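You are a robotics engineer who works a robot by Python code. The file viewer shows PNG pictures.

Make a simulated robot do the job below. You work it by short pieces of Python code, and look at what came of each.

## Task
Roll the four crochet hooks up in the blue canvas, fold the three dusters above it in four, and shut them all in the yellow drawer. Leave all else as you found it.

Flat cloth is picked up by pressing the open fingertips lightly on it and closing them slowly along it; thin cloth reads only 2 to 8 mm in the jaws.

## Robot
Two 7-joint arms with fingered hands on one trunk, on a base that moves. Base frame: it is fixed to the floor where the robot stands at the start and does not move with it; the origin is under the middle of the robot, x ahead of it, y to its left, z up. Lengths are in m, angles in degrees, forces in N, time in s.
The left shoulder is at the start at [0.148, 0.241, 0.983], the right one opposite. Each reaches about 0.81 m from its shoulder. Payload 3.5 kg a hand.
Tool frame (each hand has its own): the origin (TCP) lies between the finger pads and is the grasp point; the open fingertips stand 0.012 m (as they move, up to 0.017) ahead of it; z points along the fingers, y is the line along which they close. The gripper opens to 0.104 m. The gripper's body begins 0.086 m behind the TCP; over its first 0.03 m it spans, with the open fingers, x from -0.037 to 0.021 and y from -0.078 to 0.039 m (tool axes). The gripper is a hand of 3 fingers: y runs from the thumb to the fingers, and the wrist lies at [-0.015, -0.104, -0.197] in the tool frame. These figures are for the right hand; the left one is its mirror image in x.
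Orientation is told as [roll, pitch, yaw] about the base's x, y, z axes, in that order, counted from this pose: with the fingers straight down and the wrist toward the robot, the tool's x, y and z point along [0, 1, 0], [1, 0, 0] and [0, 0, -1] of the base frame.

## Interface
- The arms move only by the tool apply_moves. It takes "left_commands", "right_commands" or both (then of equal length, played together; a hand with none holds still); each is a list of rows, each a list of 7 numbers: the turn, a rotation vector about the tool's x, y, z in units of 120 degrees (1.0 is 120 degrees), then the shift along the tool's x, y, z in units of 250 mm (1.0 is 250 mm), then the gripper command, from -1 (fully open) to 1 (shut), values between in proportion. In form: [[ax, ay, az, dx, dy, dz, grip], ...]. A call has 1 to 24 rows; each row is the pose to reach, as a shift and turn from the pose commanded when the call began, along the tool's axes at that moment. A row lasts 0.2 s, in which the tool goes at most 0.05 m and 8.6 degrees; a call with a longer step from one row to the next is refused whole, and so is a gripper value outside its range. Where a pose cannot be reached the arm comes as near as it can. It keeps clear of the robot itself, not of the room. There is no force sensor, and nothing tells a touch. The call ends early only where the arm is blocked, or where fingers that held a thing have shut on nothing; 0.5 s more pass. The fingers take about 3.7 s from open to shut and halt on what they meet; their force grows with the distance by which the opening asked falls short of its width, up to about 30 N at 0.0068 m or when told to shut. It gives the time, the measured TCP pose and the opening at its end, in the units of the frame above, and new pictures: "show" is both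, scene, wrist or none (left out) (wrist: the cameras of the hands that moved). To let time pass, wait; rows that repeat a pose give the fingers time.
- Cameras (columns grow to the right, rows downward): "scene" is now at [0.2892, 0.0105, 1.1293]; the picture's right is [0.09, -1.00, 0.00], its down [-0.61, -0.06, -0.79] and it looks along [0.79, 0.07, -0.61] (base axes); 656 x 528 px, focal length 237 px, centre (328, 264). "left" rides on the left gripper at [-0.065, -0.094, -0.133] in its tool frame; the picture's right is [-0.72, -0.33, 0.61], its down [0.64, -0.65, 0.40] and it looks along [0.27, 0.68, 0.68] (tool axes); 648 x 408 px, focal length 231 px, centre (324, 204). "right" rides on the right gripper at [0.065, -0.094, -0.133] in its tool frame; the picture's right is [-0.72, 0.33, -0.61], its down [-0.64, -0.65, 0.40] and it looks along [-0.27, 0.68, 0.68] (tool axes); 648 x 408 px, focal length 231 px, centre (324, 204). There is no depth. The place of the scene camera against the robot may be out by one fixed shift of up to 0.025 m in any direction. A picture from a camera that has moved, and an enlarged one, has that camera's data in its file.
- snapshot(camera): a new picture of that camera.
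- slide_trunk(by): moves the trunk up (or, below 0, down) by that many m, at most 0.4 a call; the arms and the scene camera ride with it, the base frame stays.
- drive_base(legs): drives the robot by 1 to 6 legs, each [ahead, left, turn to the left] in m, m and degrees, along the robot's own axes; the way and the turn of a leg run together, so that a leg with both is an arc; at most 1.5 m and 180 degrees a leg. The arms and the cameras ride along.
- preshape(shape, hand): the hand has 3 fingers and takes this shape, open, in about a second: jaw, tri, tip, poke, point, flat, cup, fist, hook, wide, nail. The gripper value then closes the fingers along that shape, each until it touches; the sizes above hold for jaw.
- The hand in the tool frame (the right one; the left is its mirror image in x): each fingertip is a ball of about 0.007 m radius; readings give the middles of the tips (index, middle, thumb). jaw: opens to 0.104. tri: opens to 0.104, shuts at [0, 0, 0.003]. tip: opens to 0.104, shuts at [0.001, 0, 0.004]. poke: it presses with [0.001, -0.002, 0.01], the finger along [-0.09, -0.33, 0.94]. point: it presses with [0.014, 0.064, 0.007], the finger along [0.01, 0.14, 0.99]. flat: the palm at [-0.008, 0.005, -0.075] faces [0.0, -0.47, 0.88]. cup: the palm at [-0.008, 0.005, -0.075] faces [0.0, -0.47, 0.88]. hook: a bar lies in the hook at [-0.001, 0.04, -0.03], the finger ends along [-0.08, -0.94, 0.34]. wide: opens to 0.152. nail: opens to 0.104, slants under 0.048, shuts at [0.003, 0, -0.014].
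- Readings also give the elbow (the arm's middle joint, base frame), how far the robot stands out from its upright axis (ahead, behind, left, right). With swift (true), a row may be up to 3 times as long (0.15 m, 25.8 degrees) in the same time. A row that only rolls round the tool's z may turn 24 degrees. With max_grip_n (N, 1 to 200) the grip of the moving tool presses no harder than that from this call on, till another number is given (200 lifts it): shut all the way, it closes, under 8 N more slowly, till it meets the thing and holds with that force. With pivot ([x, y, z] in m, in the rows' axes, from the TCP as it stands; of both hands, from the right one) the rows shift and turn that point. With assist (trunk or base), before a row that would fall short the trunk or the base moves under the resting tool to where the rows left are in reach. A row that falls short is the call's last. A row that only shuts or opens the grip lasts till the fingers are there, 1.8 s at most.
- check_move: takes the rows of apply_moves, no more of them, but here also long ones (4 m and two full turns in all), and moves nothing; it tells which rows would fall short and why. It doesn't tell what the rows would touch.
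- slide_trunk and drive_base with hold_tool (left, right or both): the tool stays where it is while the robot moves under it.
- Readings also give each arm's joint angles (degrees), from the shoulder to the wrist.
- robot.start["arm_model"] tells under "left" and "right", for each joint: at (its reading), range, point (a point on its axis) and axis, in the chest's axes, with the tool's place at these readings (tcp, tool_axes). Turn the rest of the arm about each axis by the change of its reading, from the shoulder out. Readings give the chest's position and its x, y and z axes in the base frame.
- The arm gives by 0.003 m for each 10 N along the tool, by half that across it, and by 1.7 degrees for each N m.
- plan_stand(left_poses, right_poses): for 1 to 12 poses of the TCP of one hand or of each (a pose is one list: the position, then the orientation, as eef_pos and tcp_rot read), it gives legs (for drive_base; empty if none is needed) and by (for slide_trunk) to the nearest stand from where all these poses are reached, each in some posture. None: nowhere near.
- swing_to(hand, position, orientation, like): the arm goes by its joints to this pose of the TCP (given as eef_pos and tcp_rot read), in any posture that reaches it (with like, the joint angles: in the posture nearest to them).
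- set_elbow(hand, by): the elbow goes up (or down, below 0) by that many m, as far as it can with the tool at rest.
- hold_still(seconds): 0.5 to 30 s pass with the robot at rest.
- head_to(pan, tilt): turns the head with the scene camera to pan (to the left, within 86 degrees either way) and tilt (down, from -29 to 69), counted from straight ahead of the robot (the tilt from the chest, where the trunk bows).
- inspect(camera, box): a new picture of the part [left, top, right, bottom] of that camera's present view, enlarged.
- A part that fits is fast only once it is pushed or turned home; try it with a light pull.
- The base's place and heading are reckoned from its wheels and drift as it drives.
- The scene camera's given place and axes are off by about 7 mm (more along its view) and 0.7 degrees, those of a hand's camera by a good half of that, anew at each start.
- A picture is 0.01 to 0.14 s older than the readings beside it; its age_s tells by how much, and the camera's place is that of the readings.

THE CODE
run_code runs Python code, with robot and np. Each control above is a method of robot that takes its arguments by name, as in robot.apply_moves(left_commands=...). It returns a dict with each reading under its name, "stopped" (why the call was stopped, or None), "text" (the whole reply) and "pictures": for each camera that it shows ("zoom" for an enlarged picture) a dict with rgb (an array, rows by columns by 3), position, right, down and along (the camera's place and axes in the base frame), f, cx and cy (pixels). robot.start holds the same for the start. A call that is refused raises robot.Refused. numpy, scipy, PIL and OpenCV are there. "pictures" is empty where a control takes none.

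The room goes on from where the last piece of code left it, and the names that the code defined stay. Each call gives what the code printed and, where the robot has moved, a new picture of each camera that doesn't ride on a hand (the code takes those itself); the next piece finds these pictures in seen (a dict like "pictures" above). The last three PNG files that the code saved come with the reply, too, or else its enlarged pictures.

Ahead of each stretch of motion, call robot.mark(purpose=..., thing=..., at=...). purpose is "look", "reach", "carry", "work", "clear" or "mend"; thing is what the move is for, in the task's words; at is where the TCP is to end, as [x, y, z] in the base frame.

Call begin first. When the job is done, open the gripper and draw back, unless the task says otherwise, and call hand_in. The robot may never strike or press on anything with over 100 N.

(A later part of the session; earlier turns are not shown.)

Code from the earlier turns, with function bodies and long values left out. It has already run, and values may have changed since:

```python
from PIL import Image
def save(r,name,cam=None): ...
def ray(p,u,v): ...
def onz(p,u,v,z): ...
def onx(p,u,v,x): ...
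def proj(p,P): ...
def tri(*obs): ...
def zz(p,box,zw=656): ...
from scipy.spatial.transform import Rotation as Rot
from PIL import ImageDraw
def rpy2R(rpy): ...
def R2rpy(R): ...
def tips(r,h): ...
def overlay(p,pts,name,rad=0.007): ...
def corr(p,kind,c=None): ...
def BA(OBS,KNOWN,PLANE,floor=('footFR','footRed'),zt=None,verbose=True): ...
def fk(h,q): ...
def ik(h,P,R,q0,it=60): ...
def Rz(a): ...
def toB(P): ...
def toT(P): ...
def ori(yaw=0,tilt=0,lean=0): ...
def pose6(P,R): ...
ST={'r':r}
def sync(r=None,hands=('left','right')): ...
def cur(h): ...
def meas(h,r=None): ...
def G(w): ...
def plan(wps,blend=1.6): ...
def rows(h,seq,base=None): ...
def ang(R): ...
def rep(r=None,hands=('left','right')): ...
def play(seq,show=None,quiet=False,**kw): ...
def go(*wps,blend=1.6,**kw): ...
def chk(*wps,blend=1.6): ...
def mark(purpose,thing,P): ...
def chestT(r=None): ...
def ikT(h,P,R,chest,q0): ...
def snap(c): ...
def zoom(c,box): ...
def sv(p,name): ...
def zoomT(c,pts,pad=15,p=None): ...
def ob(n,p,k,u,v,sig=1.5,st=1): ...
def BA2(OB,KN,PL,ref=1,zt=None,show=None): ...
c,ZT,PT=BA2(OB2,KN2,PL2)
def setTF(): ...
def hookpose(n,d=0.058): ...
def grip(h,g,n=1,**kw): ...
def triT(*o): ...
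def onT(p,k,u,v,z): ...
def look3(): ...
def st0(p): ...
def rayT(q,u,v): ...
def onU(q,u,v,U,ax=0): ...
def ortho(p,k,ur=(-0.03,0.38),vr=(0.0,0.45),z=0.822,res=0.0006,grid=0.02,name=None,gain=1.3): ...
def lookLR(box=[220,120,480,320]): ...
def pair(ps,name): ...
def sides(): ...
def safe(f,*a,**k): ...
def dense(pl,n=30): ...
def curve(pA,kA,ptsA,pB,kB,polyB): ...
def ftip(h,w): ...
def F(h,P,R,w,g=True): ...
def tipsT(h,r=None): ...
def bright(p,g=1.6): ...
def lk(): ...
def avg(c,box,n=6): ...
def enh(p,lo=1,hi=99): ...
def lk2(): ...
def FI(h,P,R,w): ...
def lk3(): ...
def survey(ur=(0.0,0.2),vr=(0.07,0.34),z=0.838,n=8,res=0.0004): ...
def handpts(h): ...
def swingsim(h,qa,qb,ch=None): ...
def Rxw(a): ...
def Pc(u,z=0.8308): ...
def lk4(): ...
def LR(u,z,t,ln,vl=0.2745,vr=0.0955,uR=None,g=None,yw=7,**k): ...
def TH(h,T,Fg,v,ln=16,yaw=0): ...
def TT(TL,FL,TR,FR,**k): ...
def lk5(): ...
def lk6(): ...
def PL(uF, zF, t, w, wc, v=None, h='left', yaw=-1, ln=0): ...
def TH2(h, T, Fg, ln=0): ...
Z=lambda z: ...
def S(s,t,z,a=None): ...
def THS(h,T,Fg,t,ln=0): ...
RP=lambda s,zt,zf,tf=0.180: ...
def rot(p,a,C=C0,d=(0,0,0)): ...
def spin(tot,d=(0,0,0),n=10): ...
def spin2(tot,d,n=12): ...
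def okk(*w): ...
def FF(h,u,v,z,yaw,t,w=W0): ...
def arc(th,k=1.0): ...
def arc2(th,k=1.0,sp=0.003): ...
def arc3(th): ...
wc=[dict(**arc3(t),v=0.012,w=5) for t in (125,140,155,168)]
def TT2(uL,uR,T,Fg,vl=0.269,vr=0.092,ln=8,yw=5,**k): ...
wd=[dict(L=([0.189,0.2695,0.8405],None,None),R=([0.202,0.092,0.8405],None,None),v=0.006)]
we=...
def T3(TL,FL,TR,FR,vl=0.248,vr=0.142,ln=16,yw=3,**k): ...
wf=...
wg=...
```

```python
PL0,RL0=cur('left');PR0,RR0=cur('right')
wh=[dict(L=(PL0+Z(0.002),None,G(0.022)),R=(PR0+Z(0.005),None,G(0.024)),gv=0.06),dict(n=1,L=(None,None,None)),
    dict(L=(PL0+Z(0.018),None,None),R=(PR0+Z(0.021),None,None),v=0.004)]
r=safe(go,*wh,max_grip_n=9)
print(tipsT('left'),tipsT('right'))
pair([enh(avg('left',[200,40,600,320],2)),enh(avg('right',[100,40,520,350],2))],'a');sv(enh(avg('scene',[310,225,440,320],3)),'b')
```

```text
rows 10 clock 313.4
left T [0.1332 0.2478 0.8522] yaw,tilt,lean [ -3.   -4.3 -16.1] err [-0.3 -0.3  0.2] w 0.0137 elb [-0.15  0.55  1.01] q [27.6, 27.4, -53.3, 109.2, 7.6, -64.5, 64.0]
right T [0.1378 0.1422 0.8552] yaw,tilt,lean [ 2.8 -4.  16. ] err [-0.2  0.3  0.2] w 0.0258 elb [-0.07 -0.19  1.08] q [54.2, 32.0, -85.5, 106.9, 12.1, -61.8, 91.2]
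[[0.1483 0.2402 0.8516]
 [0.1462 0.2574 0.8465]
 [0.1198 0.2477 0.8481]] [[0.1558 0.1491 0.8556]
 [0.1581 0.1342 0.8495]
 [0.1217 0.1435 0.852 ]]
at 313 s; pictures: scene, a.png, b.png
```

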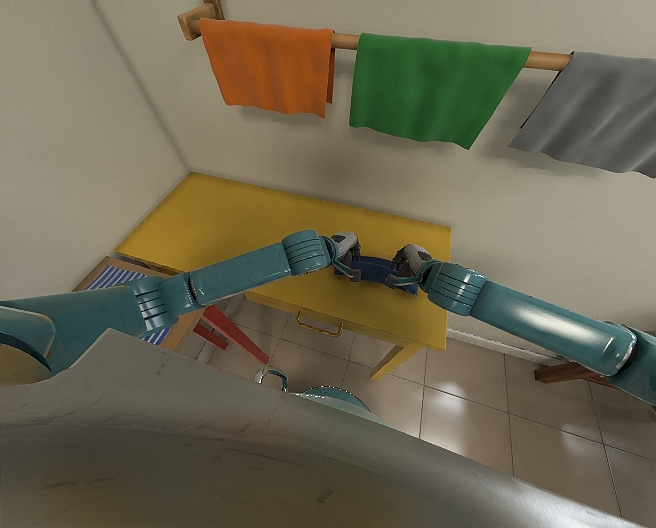

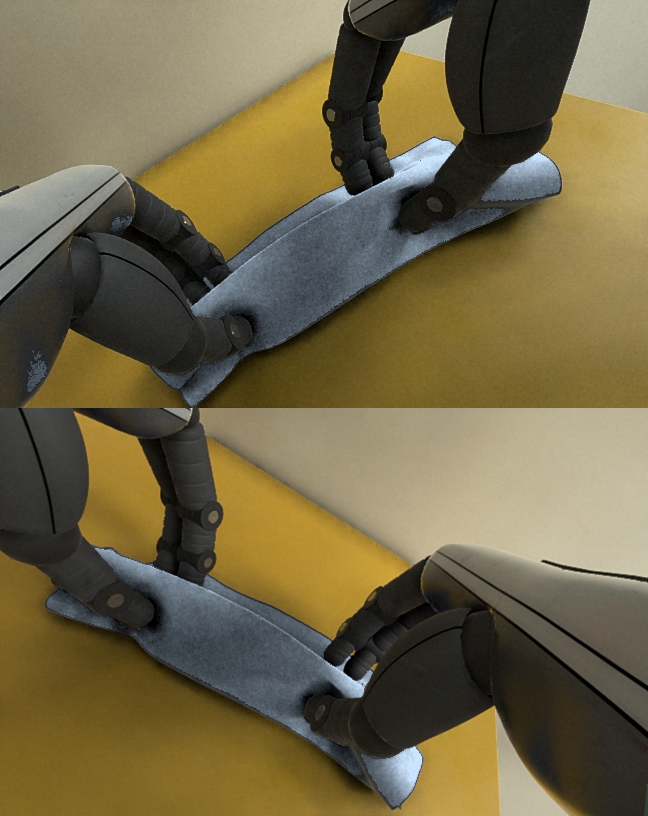

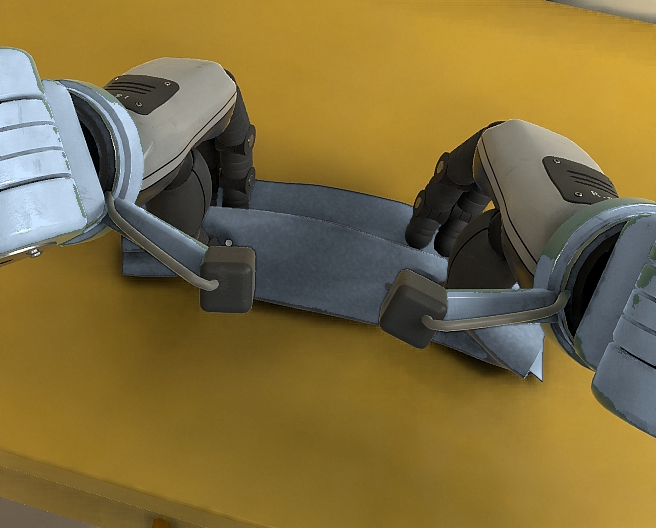

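```python
def RT(T,Fg,v=0.133,ln=8):return TH('right',T,Fg,v,ln=ln,yaw=3)
wi=[dict(L=(PL0+Z(0.008),None,None),R=RT((0.102,0.852),(0.176,0.853),0.138,12),v=0.006,gv=0.11),
    dict(L=(PL0+Z(0.003),None,None),R=RT((0.100,0.8275),(0.176,0.8288)),v=0.006)]
wj=[dict(R=RT((0.112,0.8272),(0.166,0.8285)),v=0.004,gv=0.07),dict(R=RT((0.119,0.8272),(0.159,0.8285)),v=0.004,gv=0.05),dict(n=1,R=(None,None,None))]
if okk(*wi,*wj):
    mark('mend','blue canvas',wi[-1]['R'][0]);r=safe(go,*wi,*wj,max_grip_n=12)
    print(tipsT('left'),tipsT('right'))
    pair([enh(avg('left',[200,40,600,320],2)),enh(avg('right',[100,40,520,350],2))],'a');sv(enh(avg('scene',[310,225,440,320],3)),'b')
```

```text
rows 25 clock 318.7
left T [0.1335 0.248  0.8384] yaw,tilt,lean [ -3.   -4.4 -16.1] err [-0.1 -0.1  1.4] w 0.0091 elb [-0.15  0.54  1.  ] q [26.6, 27.0, -53.6, 106.7, 6.4, -61.8, 64.1]
right T [0.1385 0.1335 0.8326] yaw,tilt,lean [ 3.  -3.3  8. ] err [-0.6  0.1  1.3] w 0.0281 elb [-0.06 -0.17  1.08] q [55.5, 28.5, -89.1, 102.7, 11.7, -66.4, 88.7]
[[0.1476 0.2412 0.837 ]
 [0.1472 0.2569 0.8316]
 [0.1201 0.2479 0.8342]] [[0.1574 0.1408 0.8316]
 [0.1607 0.1244 0.8281]
 [0.1187 0.1329 0.8297]]
at 319 s; pictures: scene, a.png, b.png
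```

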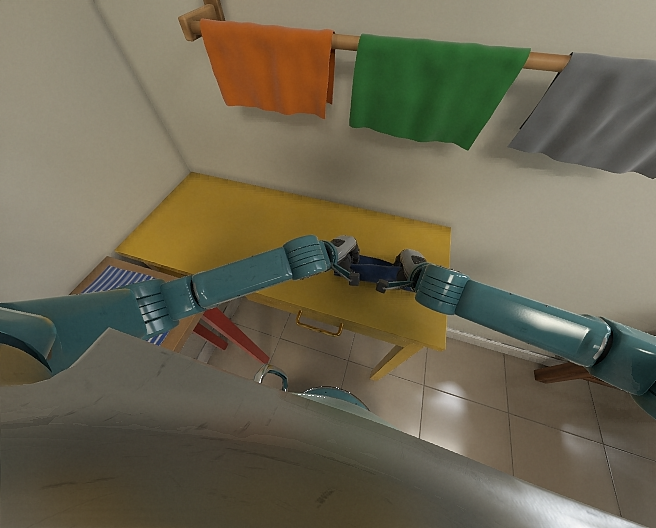

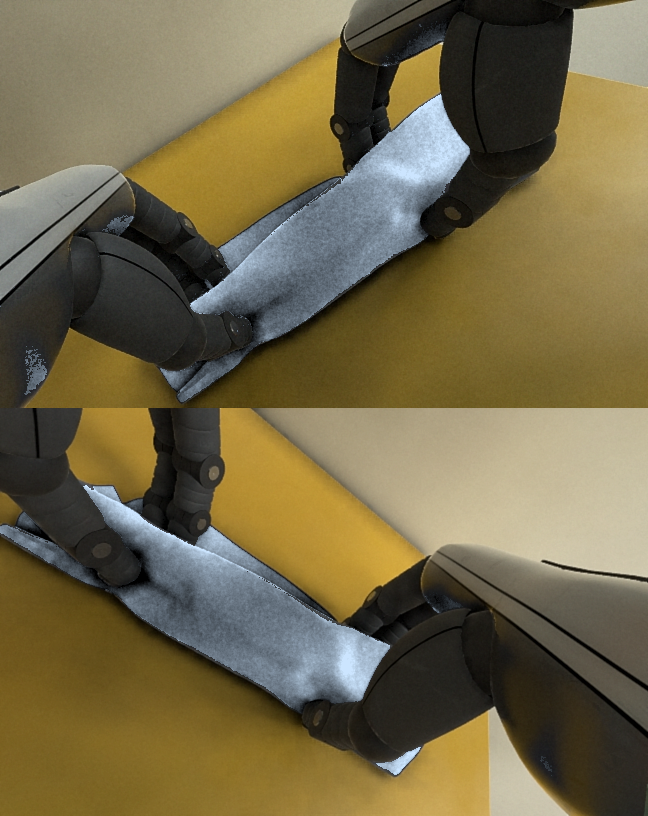

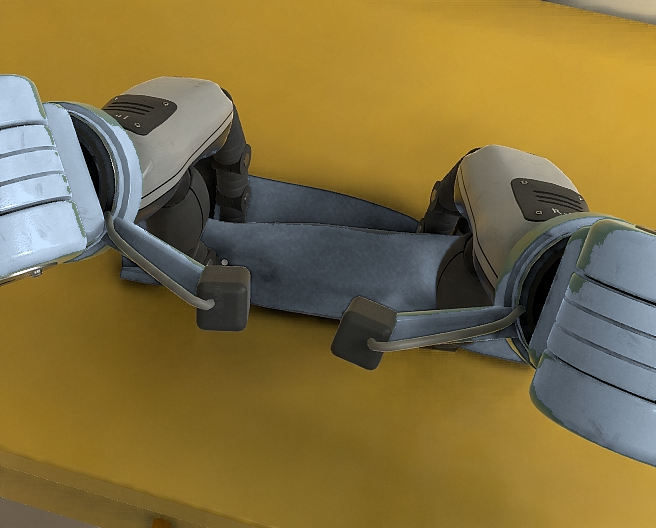

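```python
PL1,RL1=cur('left');PR1,RR1=cur('right')
Cc=np.array([0.137,0,0.836])
def carry(du,dz,t):
    Ry=Rot.from_euler('y',t,degrees=True).as_matrix();o={}
    for k,P,R in(('L',PL1,RL1),('R',PR1,RR1)):
        c=np.array([Cc[0],P[1],Cc[2]]);o[k]=(c+Ry@(P-c)+np.array([du,0,dz]),Ry@R,None)
    return o
wk=[dict(**carry(0,0.012,0),v=0.004),dict(**carry(0.004,0.042,22),v=0.008,w=5)]
wl=[dict(**carry(0.02,0.028,34),v=0.008,w=5),dict(**carry(0.05,0.013,34),v=0.008,w=5)]
print(okk(*wk,*wl))
mark('work','blue canvas',wl[-1]['R'][0]);r=safe(go,*wk,max_grip_n=12)
print(tipsT('left'),tipsT('right'))
pair([enh(avg('left',[170,40,600,380],2)),enh(avg('right',[70,40,520,380],2))],'a');sv(enh(avg('scene',[310,215,440,320],3)),'b')
```

```text
True
rows 9 clock 321.0
left T [0.1377 0.2475 0.8806] yaw,tilt,lean [  3.4  18.6 -15.7] err [-0.4 -0.6  0.4] w 0.0091 elb [-0.09  0.52  1.04] q [40.6, 22.6, -49.3, 99.2, 35.6, -81.9, 57.0]
right T [0.141  0.1333 0.8732] yaw,tilt,lean [-0.2 19.   8.7] err [-0.2 -0.2  0.3] w 0.0277 elb [-0.02 -0.16  1.12] q [65.6, 25.6, -82.8, 93.8, 49.3, -71.4, 71.6]
[[0.149  0.2406 0.8743]
 [0.1479 0.2564 0.8692]
 [0.1238 0.2474 0.8818]] [[0.1579 0.1406 0.8639]
 [0.1601 0.124  0.8621]
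 [0.1216 0.1326 0.8779]]
at 321 s; pictures: scene, a.png, b.png
```

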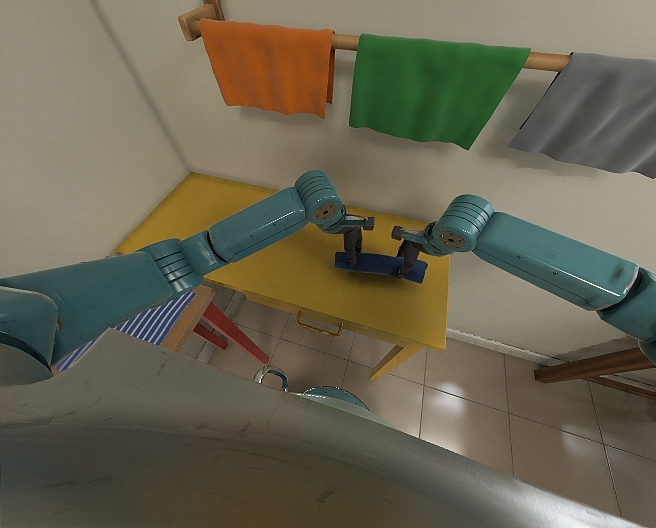

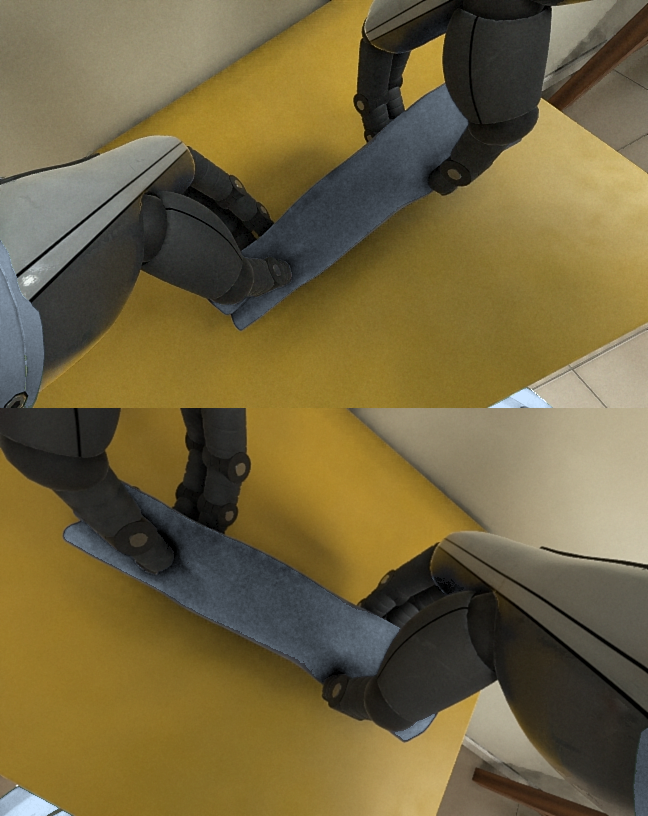

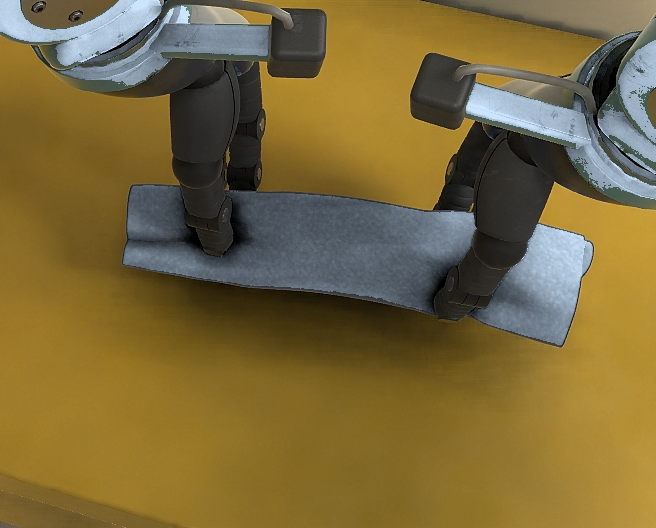

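```python
wl=[dict(**carry(0.018,0.030,34),v=0.008,w=5),dict(**carry(0.05,0.018,35),v=0.007,w=5),dict(**carry(0.078,0.0125,35),v=0.007,w=5)]
if okk(*wl):
    mark('work','blue canvas',wl[-1]['R'][0]);r=safe(go,*wl,max_grip_n=12)
    print(tipsT('left'),tipsT('right'))
    pair([enh(avg('left',[170,40,600,380],2)),enh(avg('right',[70,40,520,380],2))],'a');sv(enh(avg('scene',[315,200,445,305],3)),'b')
```

```text
rows 13 clock 323.9
left T [0.2127 0.2477 0.8513] yaw,tilt,lean [  6.9  32.  -14.8] err [-0.1 -0.4 -0. ] w 0.0091 elb [-0.03  0.45  1.08] q [55.0, 8.6, -47.0, 56.0, 47.3, -78.0, 38.0]
right T [0.2137 0.1337 0.8437] yaw,tilt,lean [-2.1 31.9  8.3] err [-0.3  0.2  0.2] w 0.0277 elb [ 0.   -0.06  1.13] q [68.7, 6.8, -77.5, 46.2, 67.9, -69.1, 40.4]
[[0.2223 0.2407 0.8427]
 [0.22   0.2566 0.8378]
 [0.1994 0.2476 0.8555]] [[0.2281 0.141  0.8309]
 [0.2299 0.1244 0.8287]
 [0.1958 0.133  0.8526]]
at 324 s; pictures: scene, a.png, b.png
```

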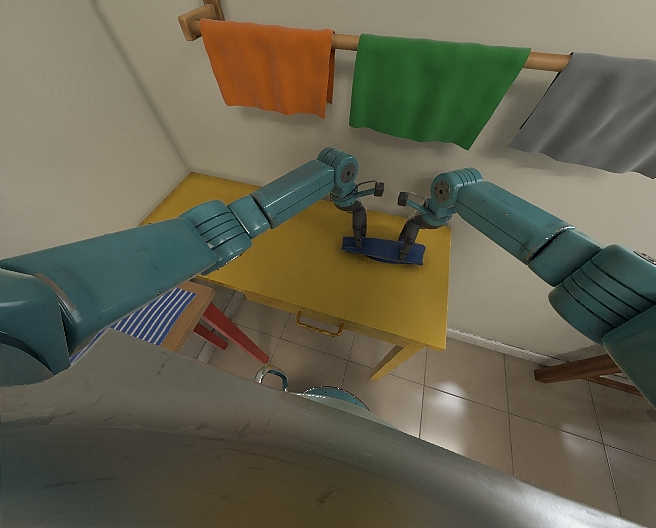

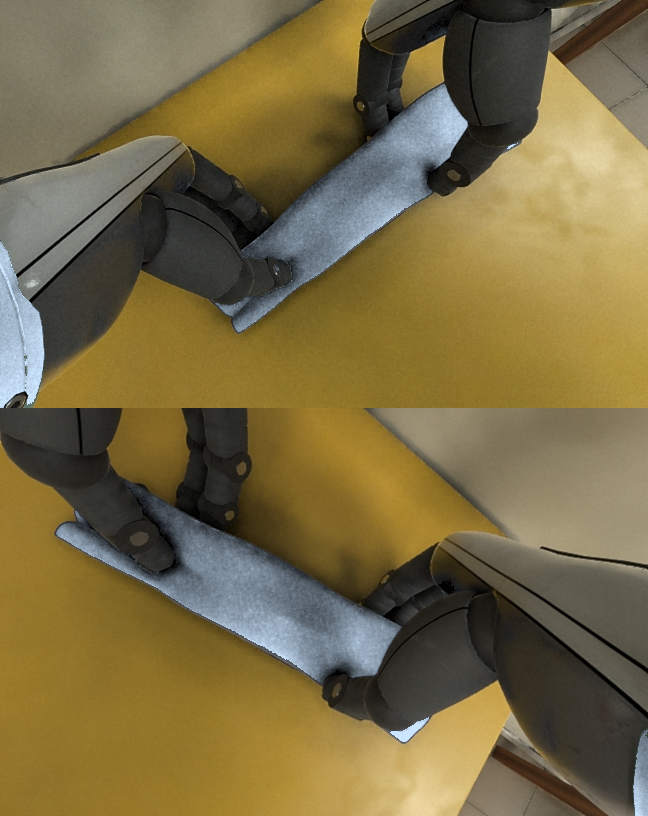

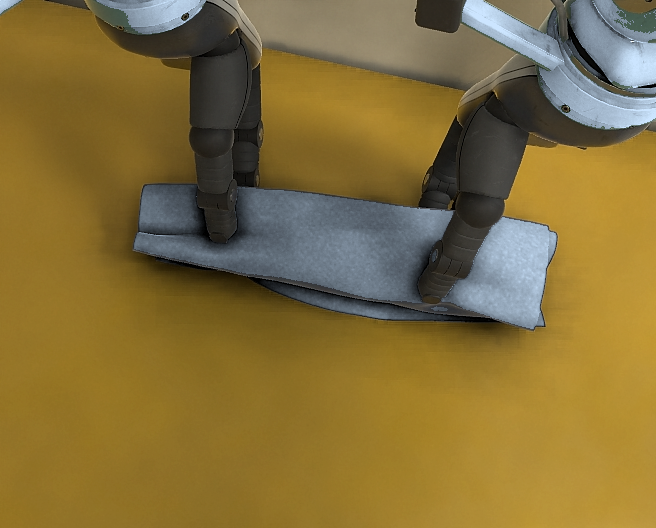

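```python
PLc,RLc=cur('left')
def T4(TL,FL,TR,FR,vl=0.248,vr=0.133,**k):return dict(L=TH('left',TL,FL,vl,ln=15,yaw=-1),R=TH('right',TR,FR,vr,ln=8,yaw=2),**k)
wm=[dict(L=(PLc-Z(0.008),None,None),v=0.004),
    T4((0.192,0.851),(0.236,0.8330),(0.190,0.857),(0.243,0.8310),v=0.004,gv=0.08,w=4),
    T4((0.180,0.860),(0.255,0.838),(0.178,0.865),(0.260,0.836),v=0.008,gv=0.11,w=5),
    T4((0.165,0.895),(0.250,0.888),(0.165,0.895),(0.250,0.888),vl=0.265,vr=0.115,v=0.02,w=7)]
if okk(*wm):
    mark('clear','blue canvas',wm[-1]['R'][0]);r=safe(go,*wm)
    o=survey(ur=(0.12,0.30),vr=(0.04,0.33),z=0.836,n=4,res=0.0005)
```

```text
rows 16 clock 328.0
left T [0.2081 0.2645 0.8949] yaw,tilt,lean [ -0.9   4.2 -14.8] err [0.1 0.3 0. ] w 0.0737 elb [-0.08  0.52  1.05] q [43.4, 23.2, -49.3, 94.4, 28.1, -70.9, 52.5]
right T [0.2075 0.1162 0.8953] yaw,tilt,lean [2.  4.  7.9] err [-0.5 -0.3  0.4] w 0.0692 elb [-0.02 -0.17  1.13] q [67.6, 27.4, -83.5, 92.6, 37.1, -64.7, 72.6]
at 328 s; pictures: scene, a.png, b.png, c.png
```

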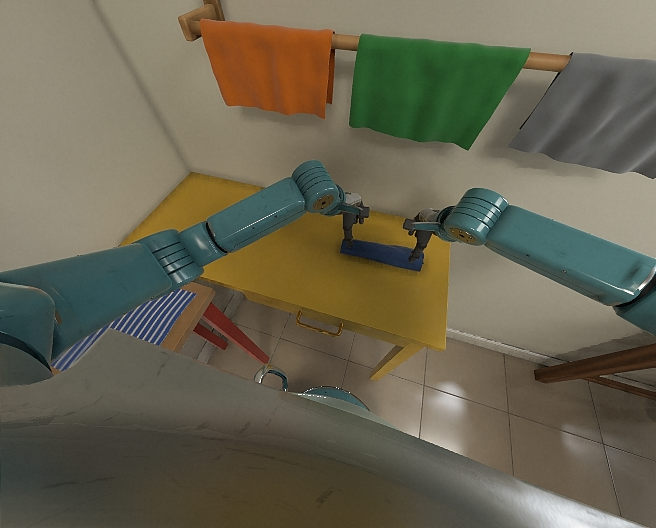

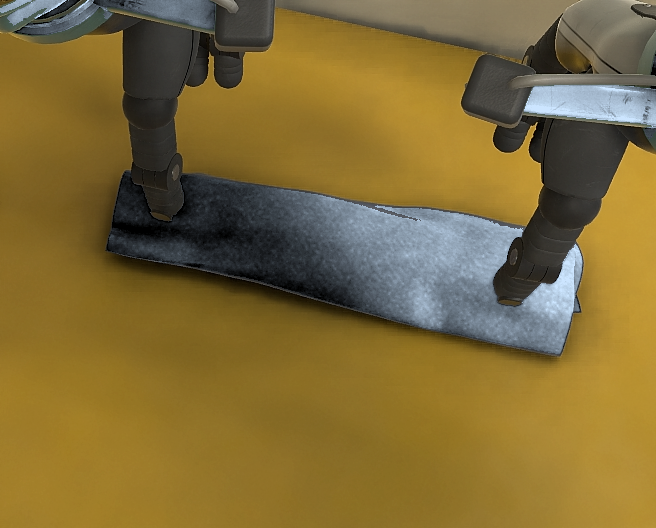

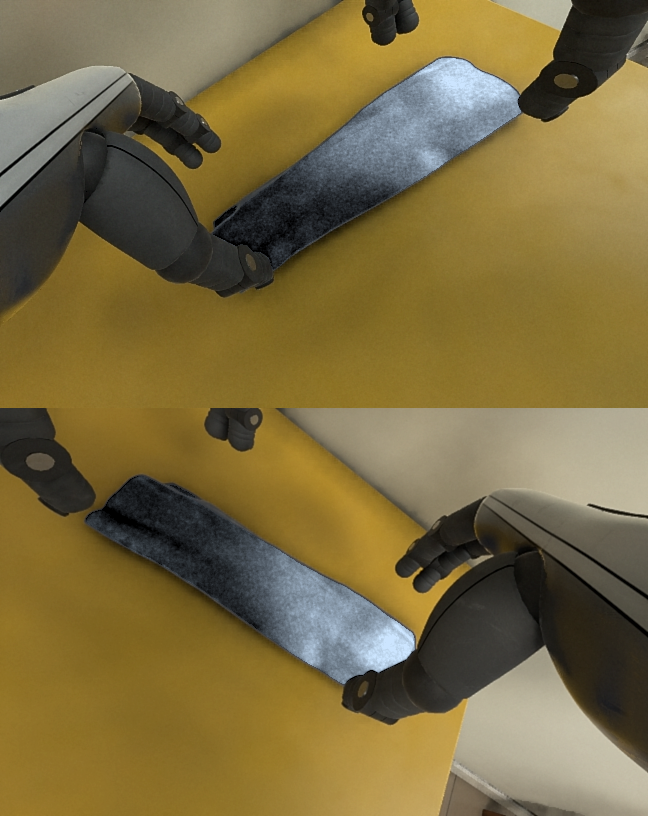

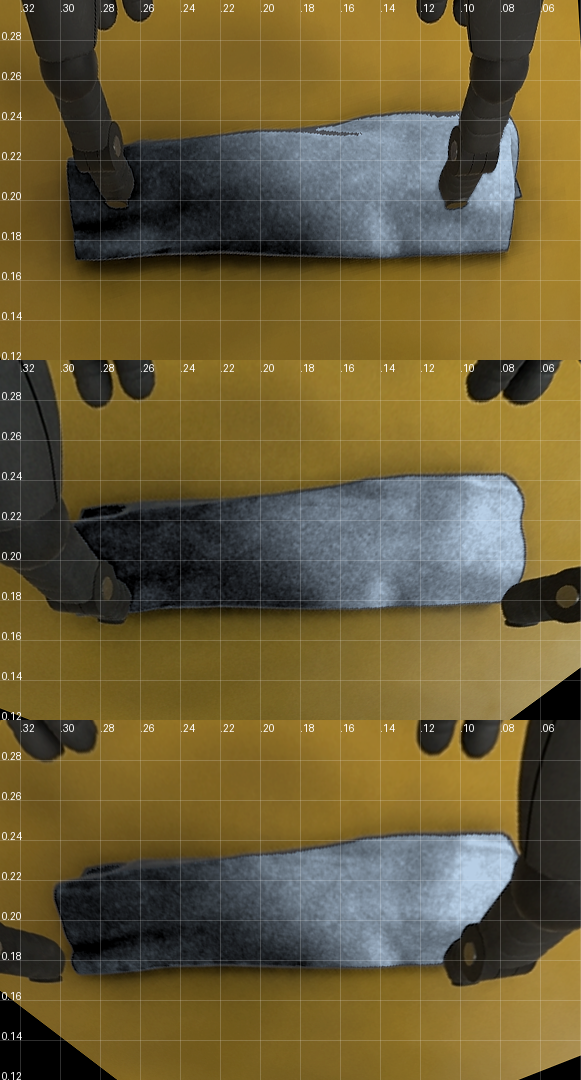

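```python
mark('reach','yellow drawer',[0.085,0.265,0.895])
r=robot.drive_base(legs=[[-0.125,0.0,0]]);ST['r']=r;sync();print(r['text'][-600:]);rep()
print(chestT()[0],{k:toT(v) for k,v in PT.items()})
p=avg('scene',[200,150,500,391],3);ortho(bright(p),'scene',ur=(-0.06,0.40),vr=(-0.05,0.62),z=0.82,res=0.0007,grid=0.02,name='a',gain=1)
```

```text
047]
right_eef_pos: [0.6923, -0.1067, 0.8957]
right_tcp_rot: [8.0, 4.0, -2.0]
right_width: 0.0692
right_shape: jaw
right_fingertips: [[0.0059, 0.0415, 0.0037], [-0.0106, 0.041, 0.0045], [0.0007, -0.0442, 0.0035]]
right_joint angles: [67.6, 27.3, -83.4, 92.4, 37.3, -64.6, 72.5]
right_elbow: [0.439, -0.372, 1.133]
trunk travel left (down, up): [-0.355, 0.399]
robot x, y, heading: [0.1714, 0.0065, -4.8]
stands out: [0.61, 0.24, 0.41, 0.42]
chest position: [0.1992, 0.0043, 1.2609]
chest axes: [[0.9925, -0.0859, -0.087], [0.0862, 0.9963, 0.0], [0.0867, -0.0075, 0.9962]]
head pan, tilt: [18.0, 57.9]
left T [0.0824 0.2663 0.8958] yaw,tilt,lean [ -0.8   4.2 -14.7] err [0. 0. 0.] w 0.0737 elb [-0.2   0.53  1.05] q [43.4, 23.2, -49.3, 94.4, 28.2, -71.0, 52.5]
right T [0.0832 0.1185 0.8957] yaw,tilt,lean [2.3 4.  8. ] err [0. 0. 0.] w 0.0692 elb [-0.15 -0.17  1.13] q [67.6, 27.3, -83.4, 92.4, 37.3, -64.6, 72.5]
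[-0.4175  0.1869  1.2609] {'cFL': array([0.2982, 0.3153, 0.8219]), 'cFR': array([0.294 , 0.0962, 0.8217]), 'cNL': array([0.0395, 0.3222, 0.8216]), 'cNR': array([0.0351, 0.1033, 0.8224]), 'dBR': array([0.0166, 0.0598, 0.6962]), 'fB': array([0.3468, 0.7739, 0.8281]), 'fT': array([0.3449, 0.6254, 0.8275]), 'footFR': array([ 0.0418,  0.0306, -0.0637]), 'footRed': array([-0.0817,  0.6015,  0.0305]), 'gBL': array([0.2811, 0.0266, 1.1234]), 'gBR': array([ 0.2663, -0.1954,  1.1127]), 'hL': array([0.0138, 0.3583, 0.7403]), 'hR': array([0.0127, 0.2387, 0.741 ]), 'lB': array([0.0889, 0.854 , 0.8269]), 'lT': array([0.2374, 0.8594, 0.8272]), 'mB': array([0.2304, 0.7748, 0.8268]), 'mT': array([0.2388, 0.6236, 0.8268]), 'nB': array([0.0733, 0.7198, 0.8268]), 'nBL': array([0.2749, 0.3139, 1.1196]), 'nBR': array([0.2703, 0.0872, 1.1121]), 'nT': array([0.0878, 0.5705, 0.8268]), 'oBL': array([0.2784, 0.5886, 1.1218]), 'oBR': array([0.2712, 0.3623, 1.1272]), 'oKR': array([0.2979, 0.356 , 1.1436]), 'tFL': array([0.3705, 0.9169, 0.8187]), 'tFR': array([ 0.3717, -0.0008,  0.8194]), 'tNL': array([0.0013, 0.9164, 0.8191]), 'tNR': array([0.    , 0.    , 0.8192])}
at 330 s; pictures: scene, a.png
```

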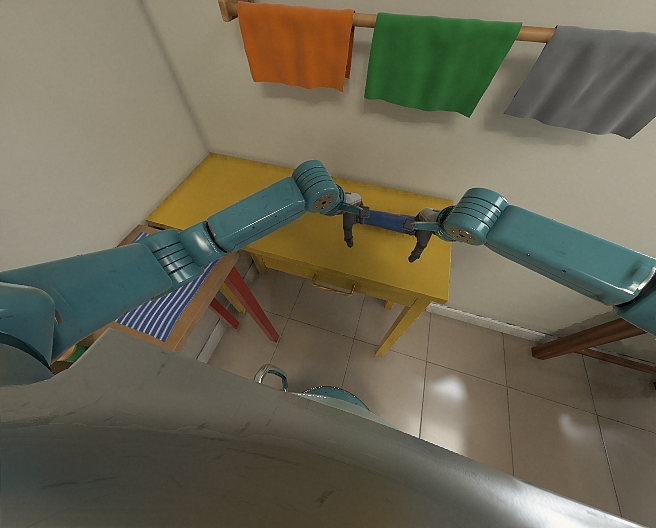

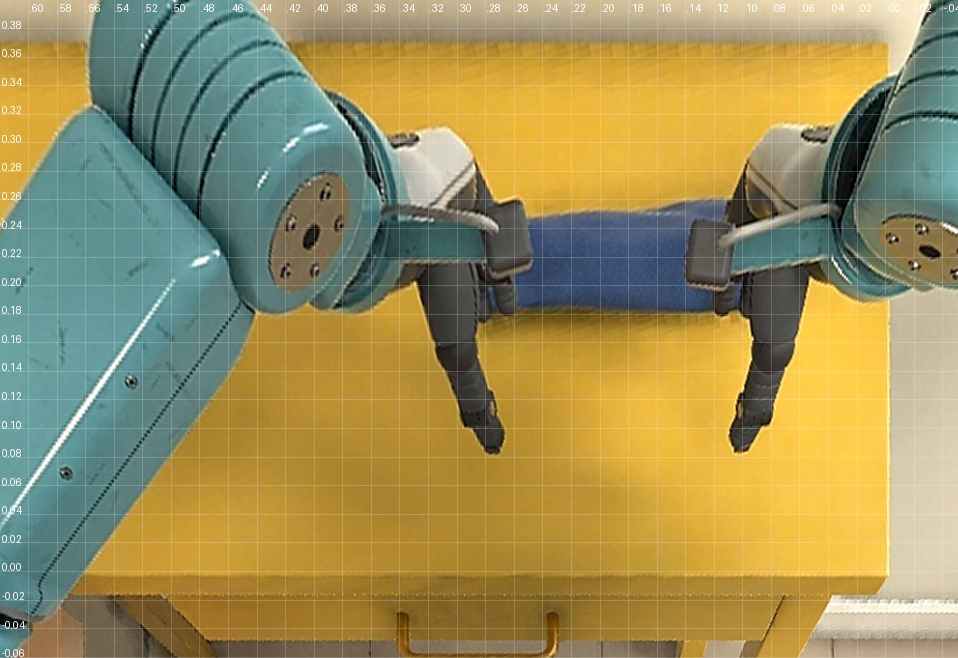

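```python
def HO(t,sw):return ori(0,t)@Rot.from_euler('y',sw,degrees=True).as_matrix()
print(HO(-48,15)@np.array([0.015,-0.104,-0.197]),HO(-48,-15)@np.array([0.015,-0.104,-0.197]))
BAR=np.array([-0.017,0.312,0.739])
def hp(du,t,sw,back=0.0):
    R=HO(t,sw);return BAR+np.array([du,0,0])+R[:,2]*(0.003-back),R
for sw in(-12,-22):
  for te in(-48,-30,-10):
    w=[dict(L=([-0.03,0.30,0.87],HO(-25,sw),G(0.045))),dict(L=(*hp(0,-48,sw,0.06),G(0.04))),dict(L=(*hp(0,-48,sw),None)),dict(L=(*hp(-0.04,-48,sw),None))]+[dict(L=(*hp(-0.04-0.04*k,-48+(te+48)*k/4,sw),None)) for k in range(1,5)]
    print(sw,te,okk(*w))
```

```text
[-0.2139 -0.0365  0.0526] [-0.2081  0.0655  0.0474]
16 left hand would fall short: row 15, 16 (row 15: the arm would meet the robot's body; short by 0.015 m and 0.0 degrees; the last pose is in reach with the trunk moved by -0.05 m; with assist the robot looks for a place from which the rows are in reach)
left fingertips at the last pose, as now bent (base frame): [[0.442, 0.101, 0.767], [0.446, 0.118, 0.764], [0.385, 0.112, 0.703]]
-12 -48 False
-12 -30 True
-12 -10 True
-22 -48 True
-22 -30 True
-22 -10 True
at 330 s; pictures: scene
```

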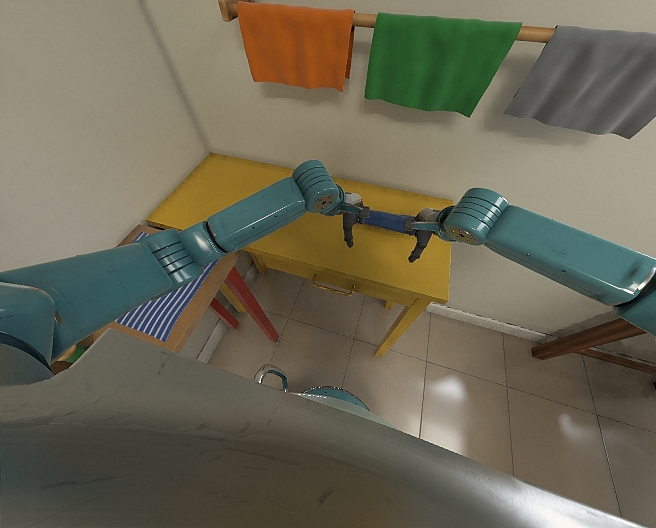

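```python
SW=-20
w=[dict(L=([-0.03,0.305,0.87],HO(-25,SW*0.8),G(0.05))),dict(L=(*hp(0,-48,SW,0.075),G(0.04))),dict(L=(*hp(0,-48,SW,0.035),G(0.04)),v=0.02)]
if okk(*w):
    mark('reach','yellow drawer',hp(0,-48,SW)[0]);r=safe(go,*w)
def overlay(p,k,pts,name,col=(255,0,0)):
    I=Image.fromarray(p['rgb']);D=ImageDraw.Draw(I)
    for P in pts:
        x,y=proj(corr(p,k),toB(np.array(P,float)));D.ellipse([x-2,y-2,x+2,y+2],outline=col)
    I.save(name+'.png')
pts=[[-0.017,v,0.739] for v in np.arange(0.25,0.351,0.02)]+[[0.013,0.239,0.741],[0.013,0.358,0.741]]+[[0,v,0.82] for v in np.arange(0.2,0.4,0.04)]
overlay(bright(zoomT('left',pts[:8],pad=30)),'left',pts,'a');overlay(bright(zoomT('scene',pts[:8],pad=15)),'scene',pts,'b')
```

```text
rows 11 clock 332.3
left T [-0.0395  0.3224  0.7585] yaw,tilt,lean [-15.  -49.8 -13.4] err [-0.2 -0.5 -0.6] w 0.0403 elb [-0.41  0.55  0.98] q [-0.6, 27.1, -48.3, 79.3, -118.2, -40.3, 157.0]
at 332 s; pictures: scene, a.png, b.png
```

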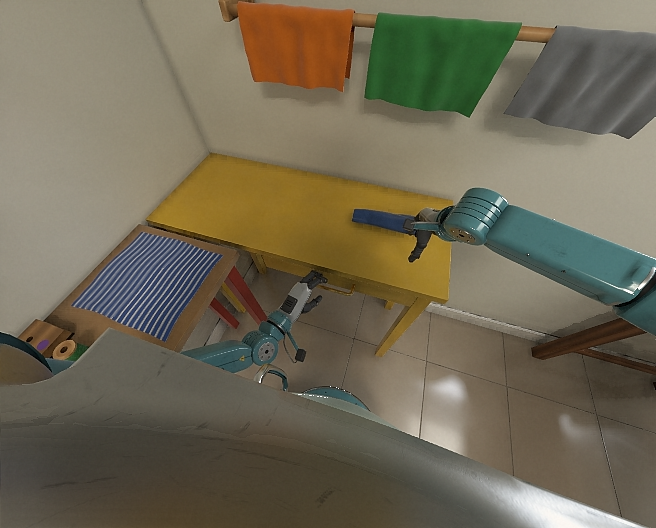

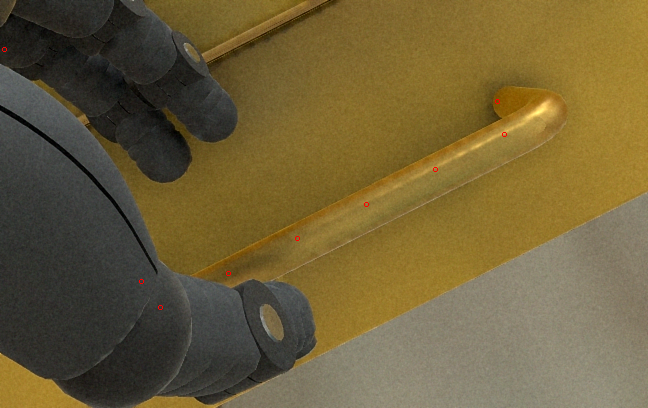

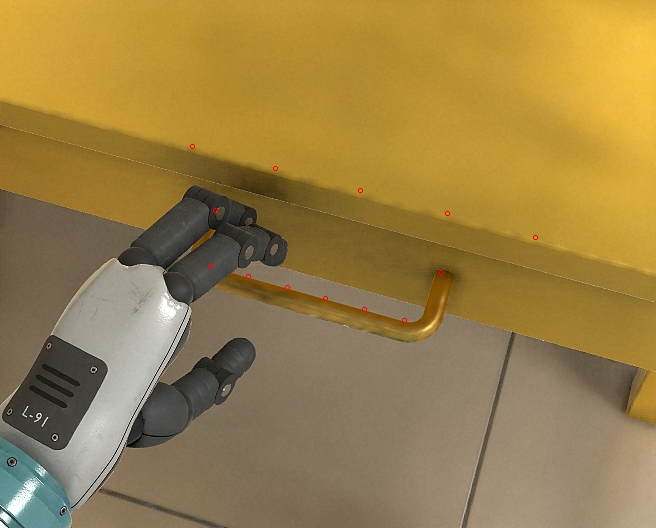

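```python
pl=zoomT('left',pts[:8],pad=30);ps=zoomT('scene',pts[:8],pad=15)
curve(ps,'scene',[(361,321),(322,309),(285,298)],pl,'left',[(260,263),(370,209),(438,175),(510,140),(545,122)])
```

```text
(361, 321) [-0.0237  0.27    0.7391] [0.0001, 0.0001]
(322, 309) [-0.023   0.2901  0.739 ] [0.0, 0.0]
(285, 298) [-0.0228  0.3092  0.7391] [0.0, 0.0]
at 332 s; pictures: 1488_zoom.png, 1490_zoom.png
```

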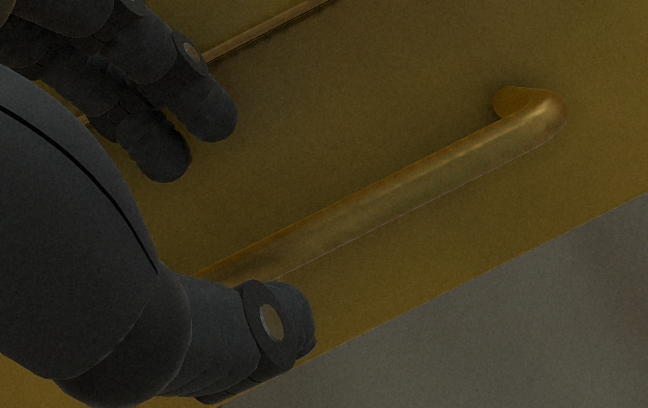

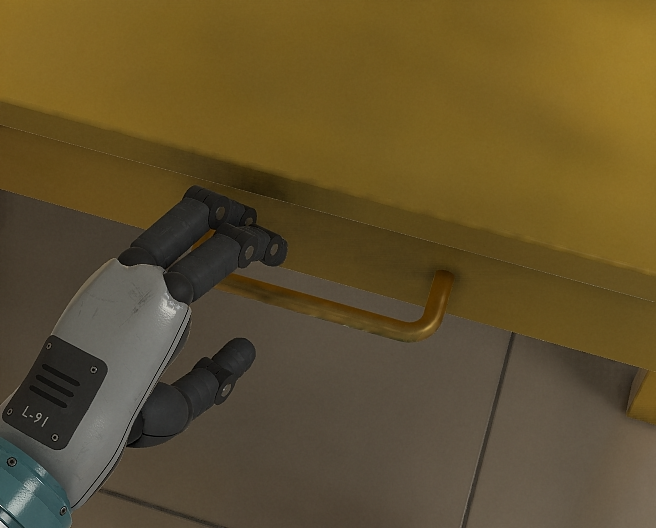

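```python
BAR=np.array([-0.023,0.308,0.739])
r=safe(go,dict(L=(*hp(0,-48,SW,-0.001),G(0.028)),v=0.012,gv=0.08),dict(L=(None,None,1.0),gv=0.15),dict(n=1,L=(None,None,None)),max_grip_n=30)
mark('work','yellow drawer',hp(-0.2,-44,SW)[0])
r=safe(go,dict(L=(*hp(-0.04,-48,SW,-0.001),None),v=0.008))
print(tipsT('left'))
```

```text
rows 10 clock 335.2
left T [-0.0181  0.3073  0.7322] yaw,tilt,lean [-14.6 -49.5 -13.4] err [ 2.2  0.7 -4.3] w 0.0034 elb [-0.38  0.52  0.97] q [5.5, 21.6, -51.7, 67.3, -120.5, -42.9, 161.6]
rows 7 clock 336.9
left T [-0.0535  0.3075  0.7322] yaw,tilt,lean [-14.5 -49.6 -13.4] err [ 6.7  0.8 -4.3] w 0.0027 elb [-0.4   0.53  0.97] q [0.7, 23.5, -52.1, 71.7, -120.2, -45.5, 159.2]
[[-0.0478  0.3005  0.7366]
 [-0.0493  0.3174  0.7307]
 [-0.0554  0.3069  0.7287]]
at 337 s; pictures: scene
```

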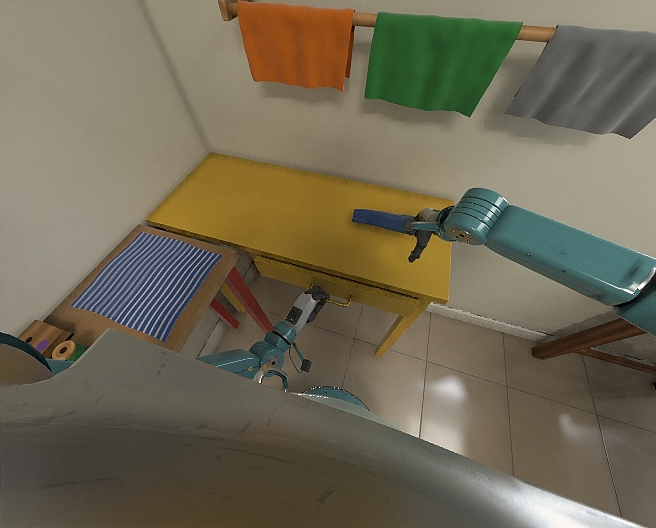

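```python
BAR=np.array([-0.021,0.3085,0.7352])
w=[dict(L=(*hp(-0.06,-48,SW,-0.001),None),v=0.015),dict(L=(*hp(-0.165,-46,SW,-0.001),None),v=0.02)]
if okk(*w):
    r=safe(go,*w)
    sv(bright(avg('scene',[225,235,445,412],3)),'a')
```

```text
rows 9 clock 339.0
left T [-0.1753  0.3078  0.7308] yaw,tilt,lean [-14.2 -47.9 -14.1] err [ 8.   0.6 -1.8] w 0.0011 elb [-0.47  0.55  0.99] q [-14.1, 27.6, -54.2, 80.1, -122.5, -54.3, 155.5]
at 339 s; pictures: scene, a.png
```

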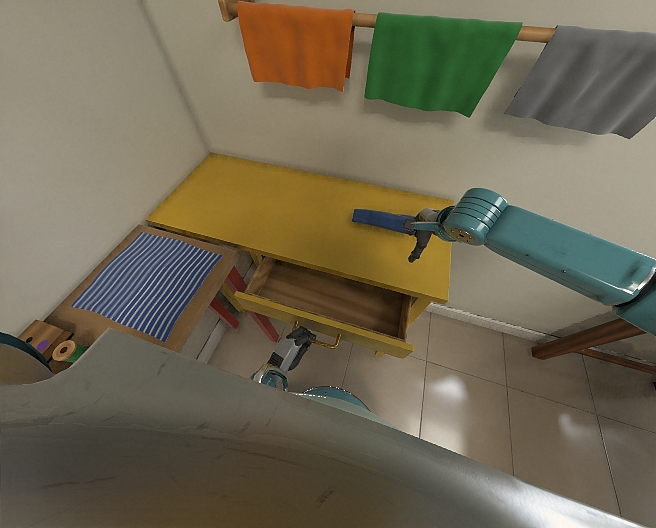

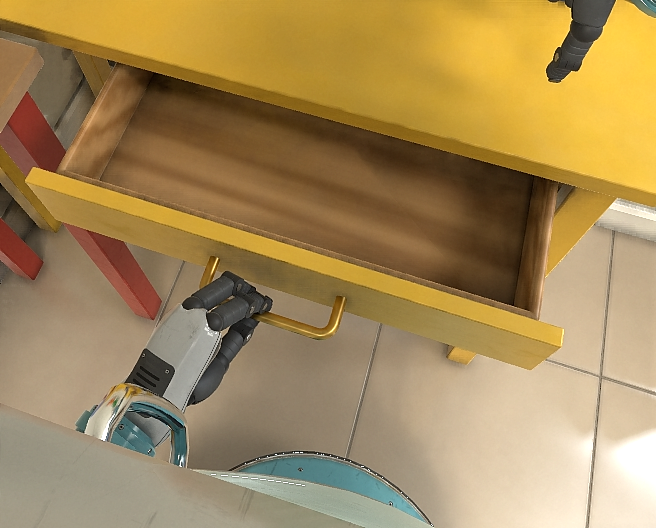

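```python
for du in(-0.185,-0.205,-0.225):
    w=[dict(L=(*hp(du,-46+(-0.165-du)*100,SW,-0.001),None),v=0.012)]
    if not okk(*w):break
    r=safe(go,*w,blend=1.0)
    e=toT(np.array(ST['r']['left_eef_pos']))-cur('left')[0]
    if e[0]>0.0115:break
sv(bright(avg('scene',[215,235,445,420],3)),'a')
```

```text
rows 3 clock 339.9
left T [-0.1958  0.3079  0.7307] yaw,tilt,lean [-13.7 -46.1 -14.5] err [ 7.6  0.8 -1.8] w 0.0011 elb [-0.48  0.55  1.  ] q [-16.8, 28.5, -54.4, 82.4, -121.5, -54.3, 153.9]
rows 3 clock 340.9
left T [-0.2159  0.308   0.7302] yaw,tilt,lean [-13.1 -44.  -14.7] err [ 7.5  0.9 -2.2] w 0.0011 elb [-0.5   0.55  1.  ] q [-20.3, 28.9, -53.1, 84.7, -121.8, -53.3, 152.7]
rows 3 clock 341.9
left T [-0.2358  0.3079  0.73  ] yaw,tilt,lean [-12.6 -41.9 -15.2] err [ 7.8  0.8 -2.3] w 0.0011 elb [-0.51  0.56  1.01] q [-22.8, 29.7, -53.3, 86.6, -120.7, -53.2, 151.4]
at 342 s; pictures: scene, a.png
```

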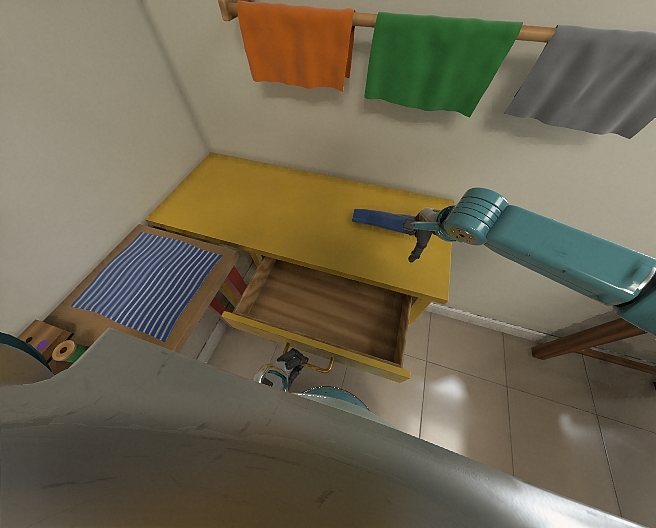

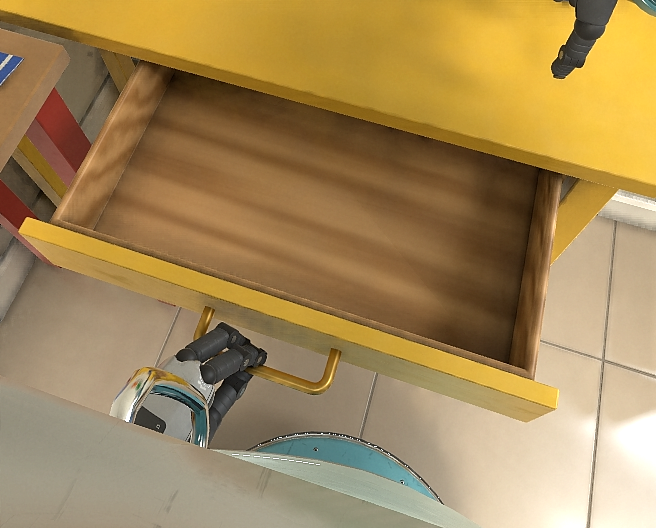

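```python
PLc,RLc=cur('left')
rel=[dict(L=(PLc+np.array([0.006,0,0.001]),None,G(0.032)),gv=0.15),dict(L=(PLc+np.array([0.006,0,0.001])-RLc[:,2]*0.03+Z(0.005),None,G(0.04)),v=0.015),
     dict(L=([-0.235,0.335,0.83],HO(-35,SW),None)),dict(L=([-0.12,0.33,0.96],HO(-40,-12),None))]
print(okk(*rel))
def RG(t,back,vl=0.286,vr=0.093,yw=0,g=0.045,C=(0.285,1.239),sw=6):
    o={}
    for k,v,s in(('L',vl,-1),('R',vr,1)):
        R=ori(0,t)@Rot.from_euler('y',s*sw,degrees=True).as_matrix();o[k]=(np.array([C[0],v,C[1]])-R[:,2]*back,R,G(g))
    return o
for t in(-85,-70,-55):
    up=[dict(L=([0.06,0.31,1.12],HO(t*0.8,-8),None),R=([0.10,0.08,1.08],HO(t*0.6,8),G(0.045))),RG(t,0.08),RG(t,0.0)]
    print(t,okk(*rel,*up))
```

```text
True
-85 True
28 left hand would fall short: row 13, 14 (row 13: joint 4 at its end (1 is at the shoulder); short by 0.029 m and 2.0 degrees; another posture of the arm reaches the last pose; with assist the robot looks for a place from which the rows are in reach)
left fingertips at the last pose, as now bent (base frame): [[0.914, 0.036, 1.245], [0.911, 0.053, 1.24], [0.909, 0.042, 1.236]]
right fingertips at the last pose, as now bent (base frame): [[0.91, -0.145, 1.277], [0.91, -0.162, 1.276], [0.88, -0.148, 1.196]]
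-70 False
28 left hand would fall short: row 12, 13, 14, 15, 16, 17 (row 12: joint 4 at its end (1 is at the shoulder); short by 0.011 m and 0.0 degrees; another posture of the arm reaches the last pose; with assist the robot looks for a place from which the rows are in reach)
left fingertips at the last pose, as now bent (base frame): [[0.915, 0.036, 1.243], [0.911, 0.053, 1.239], [0.908, 0.042, 1.236]]
right fingertips at the last pose, as now bent (base frame): [[0.919, -0.146, 1.271], [0.919, -0.163, 1.27], [0.869, -0.147, 1.201]]
-55 False
at 342 s; pictures: scene
```

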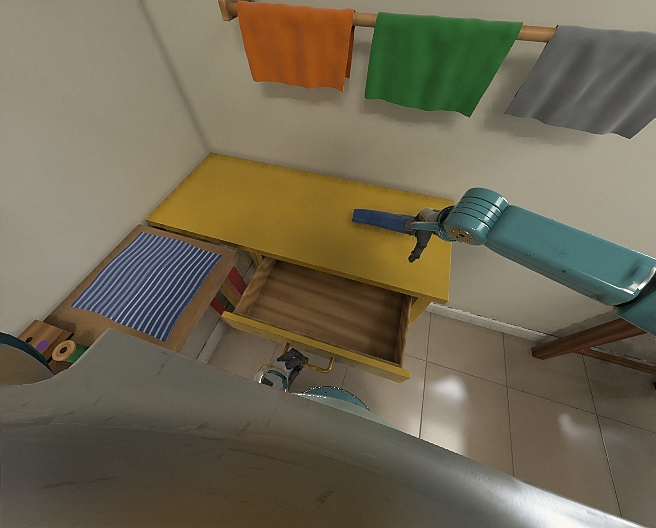

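```python
t=-86
up=[dict(L=([0.06,0.31,1.11],HO(t*0.82,-8),None),R=([0.10,0.08,1.08],HO(t*0.6,8),G(0.05))),dict(**RG(t,0.075,g=0.05))]
if okk(*rel,*up):
    mark('clear','yellow drawer',[-0.235,0.335,0.83]);r=safe(go,*rel[:2])
    mark('reach','green duster',up[-1]['R'][0]);r=safe(go,*rel[2:],*up)
    pair([bright(snap('left')),bright(snap('right'))],'a')
```

```text
rows 8 clock 343.9
left T [-0.2558  0.3174  0.76  ] yaw,tilt,lean [-12.9 -41.6 -15.1] err [-0.1  0.   0.1] w 0.0372 elb [-0.52  0.58  1.03] q [-28.1, 34.7, -52.4, 95.7, -119.2, -53.1, 147.3]
rows 20 clock 348.3
left T [0.211  0.2933 1.2439] yaw,tilt,lean [ -5.7 -85.9  -0.6] err [ 0.4 -0.5 -0.3] w 0.0486 elb [-0.2   0.47  1.03] q [41.9, 11.7, -32.0, 95.9, -72.7, -28.2, 87.5]
right T [0.2109 0.0848 1.2442] yaw,tilt,lean [  6.  -85.9   0.5] err [ 0.3 -0.3 -0. ] w 0.049 elb [-0.14 -0.19  1.16] q [73.4, 31.1, -80.4, 95.5, -56.2, -62.9, 110.1]
at 348 s; pictures: scene, a.png
```

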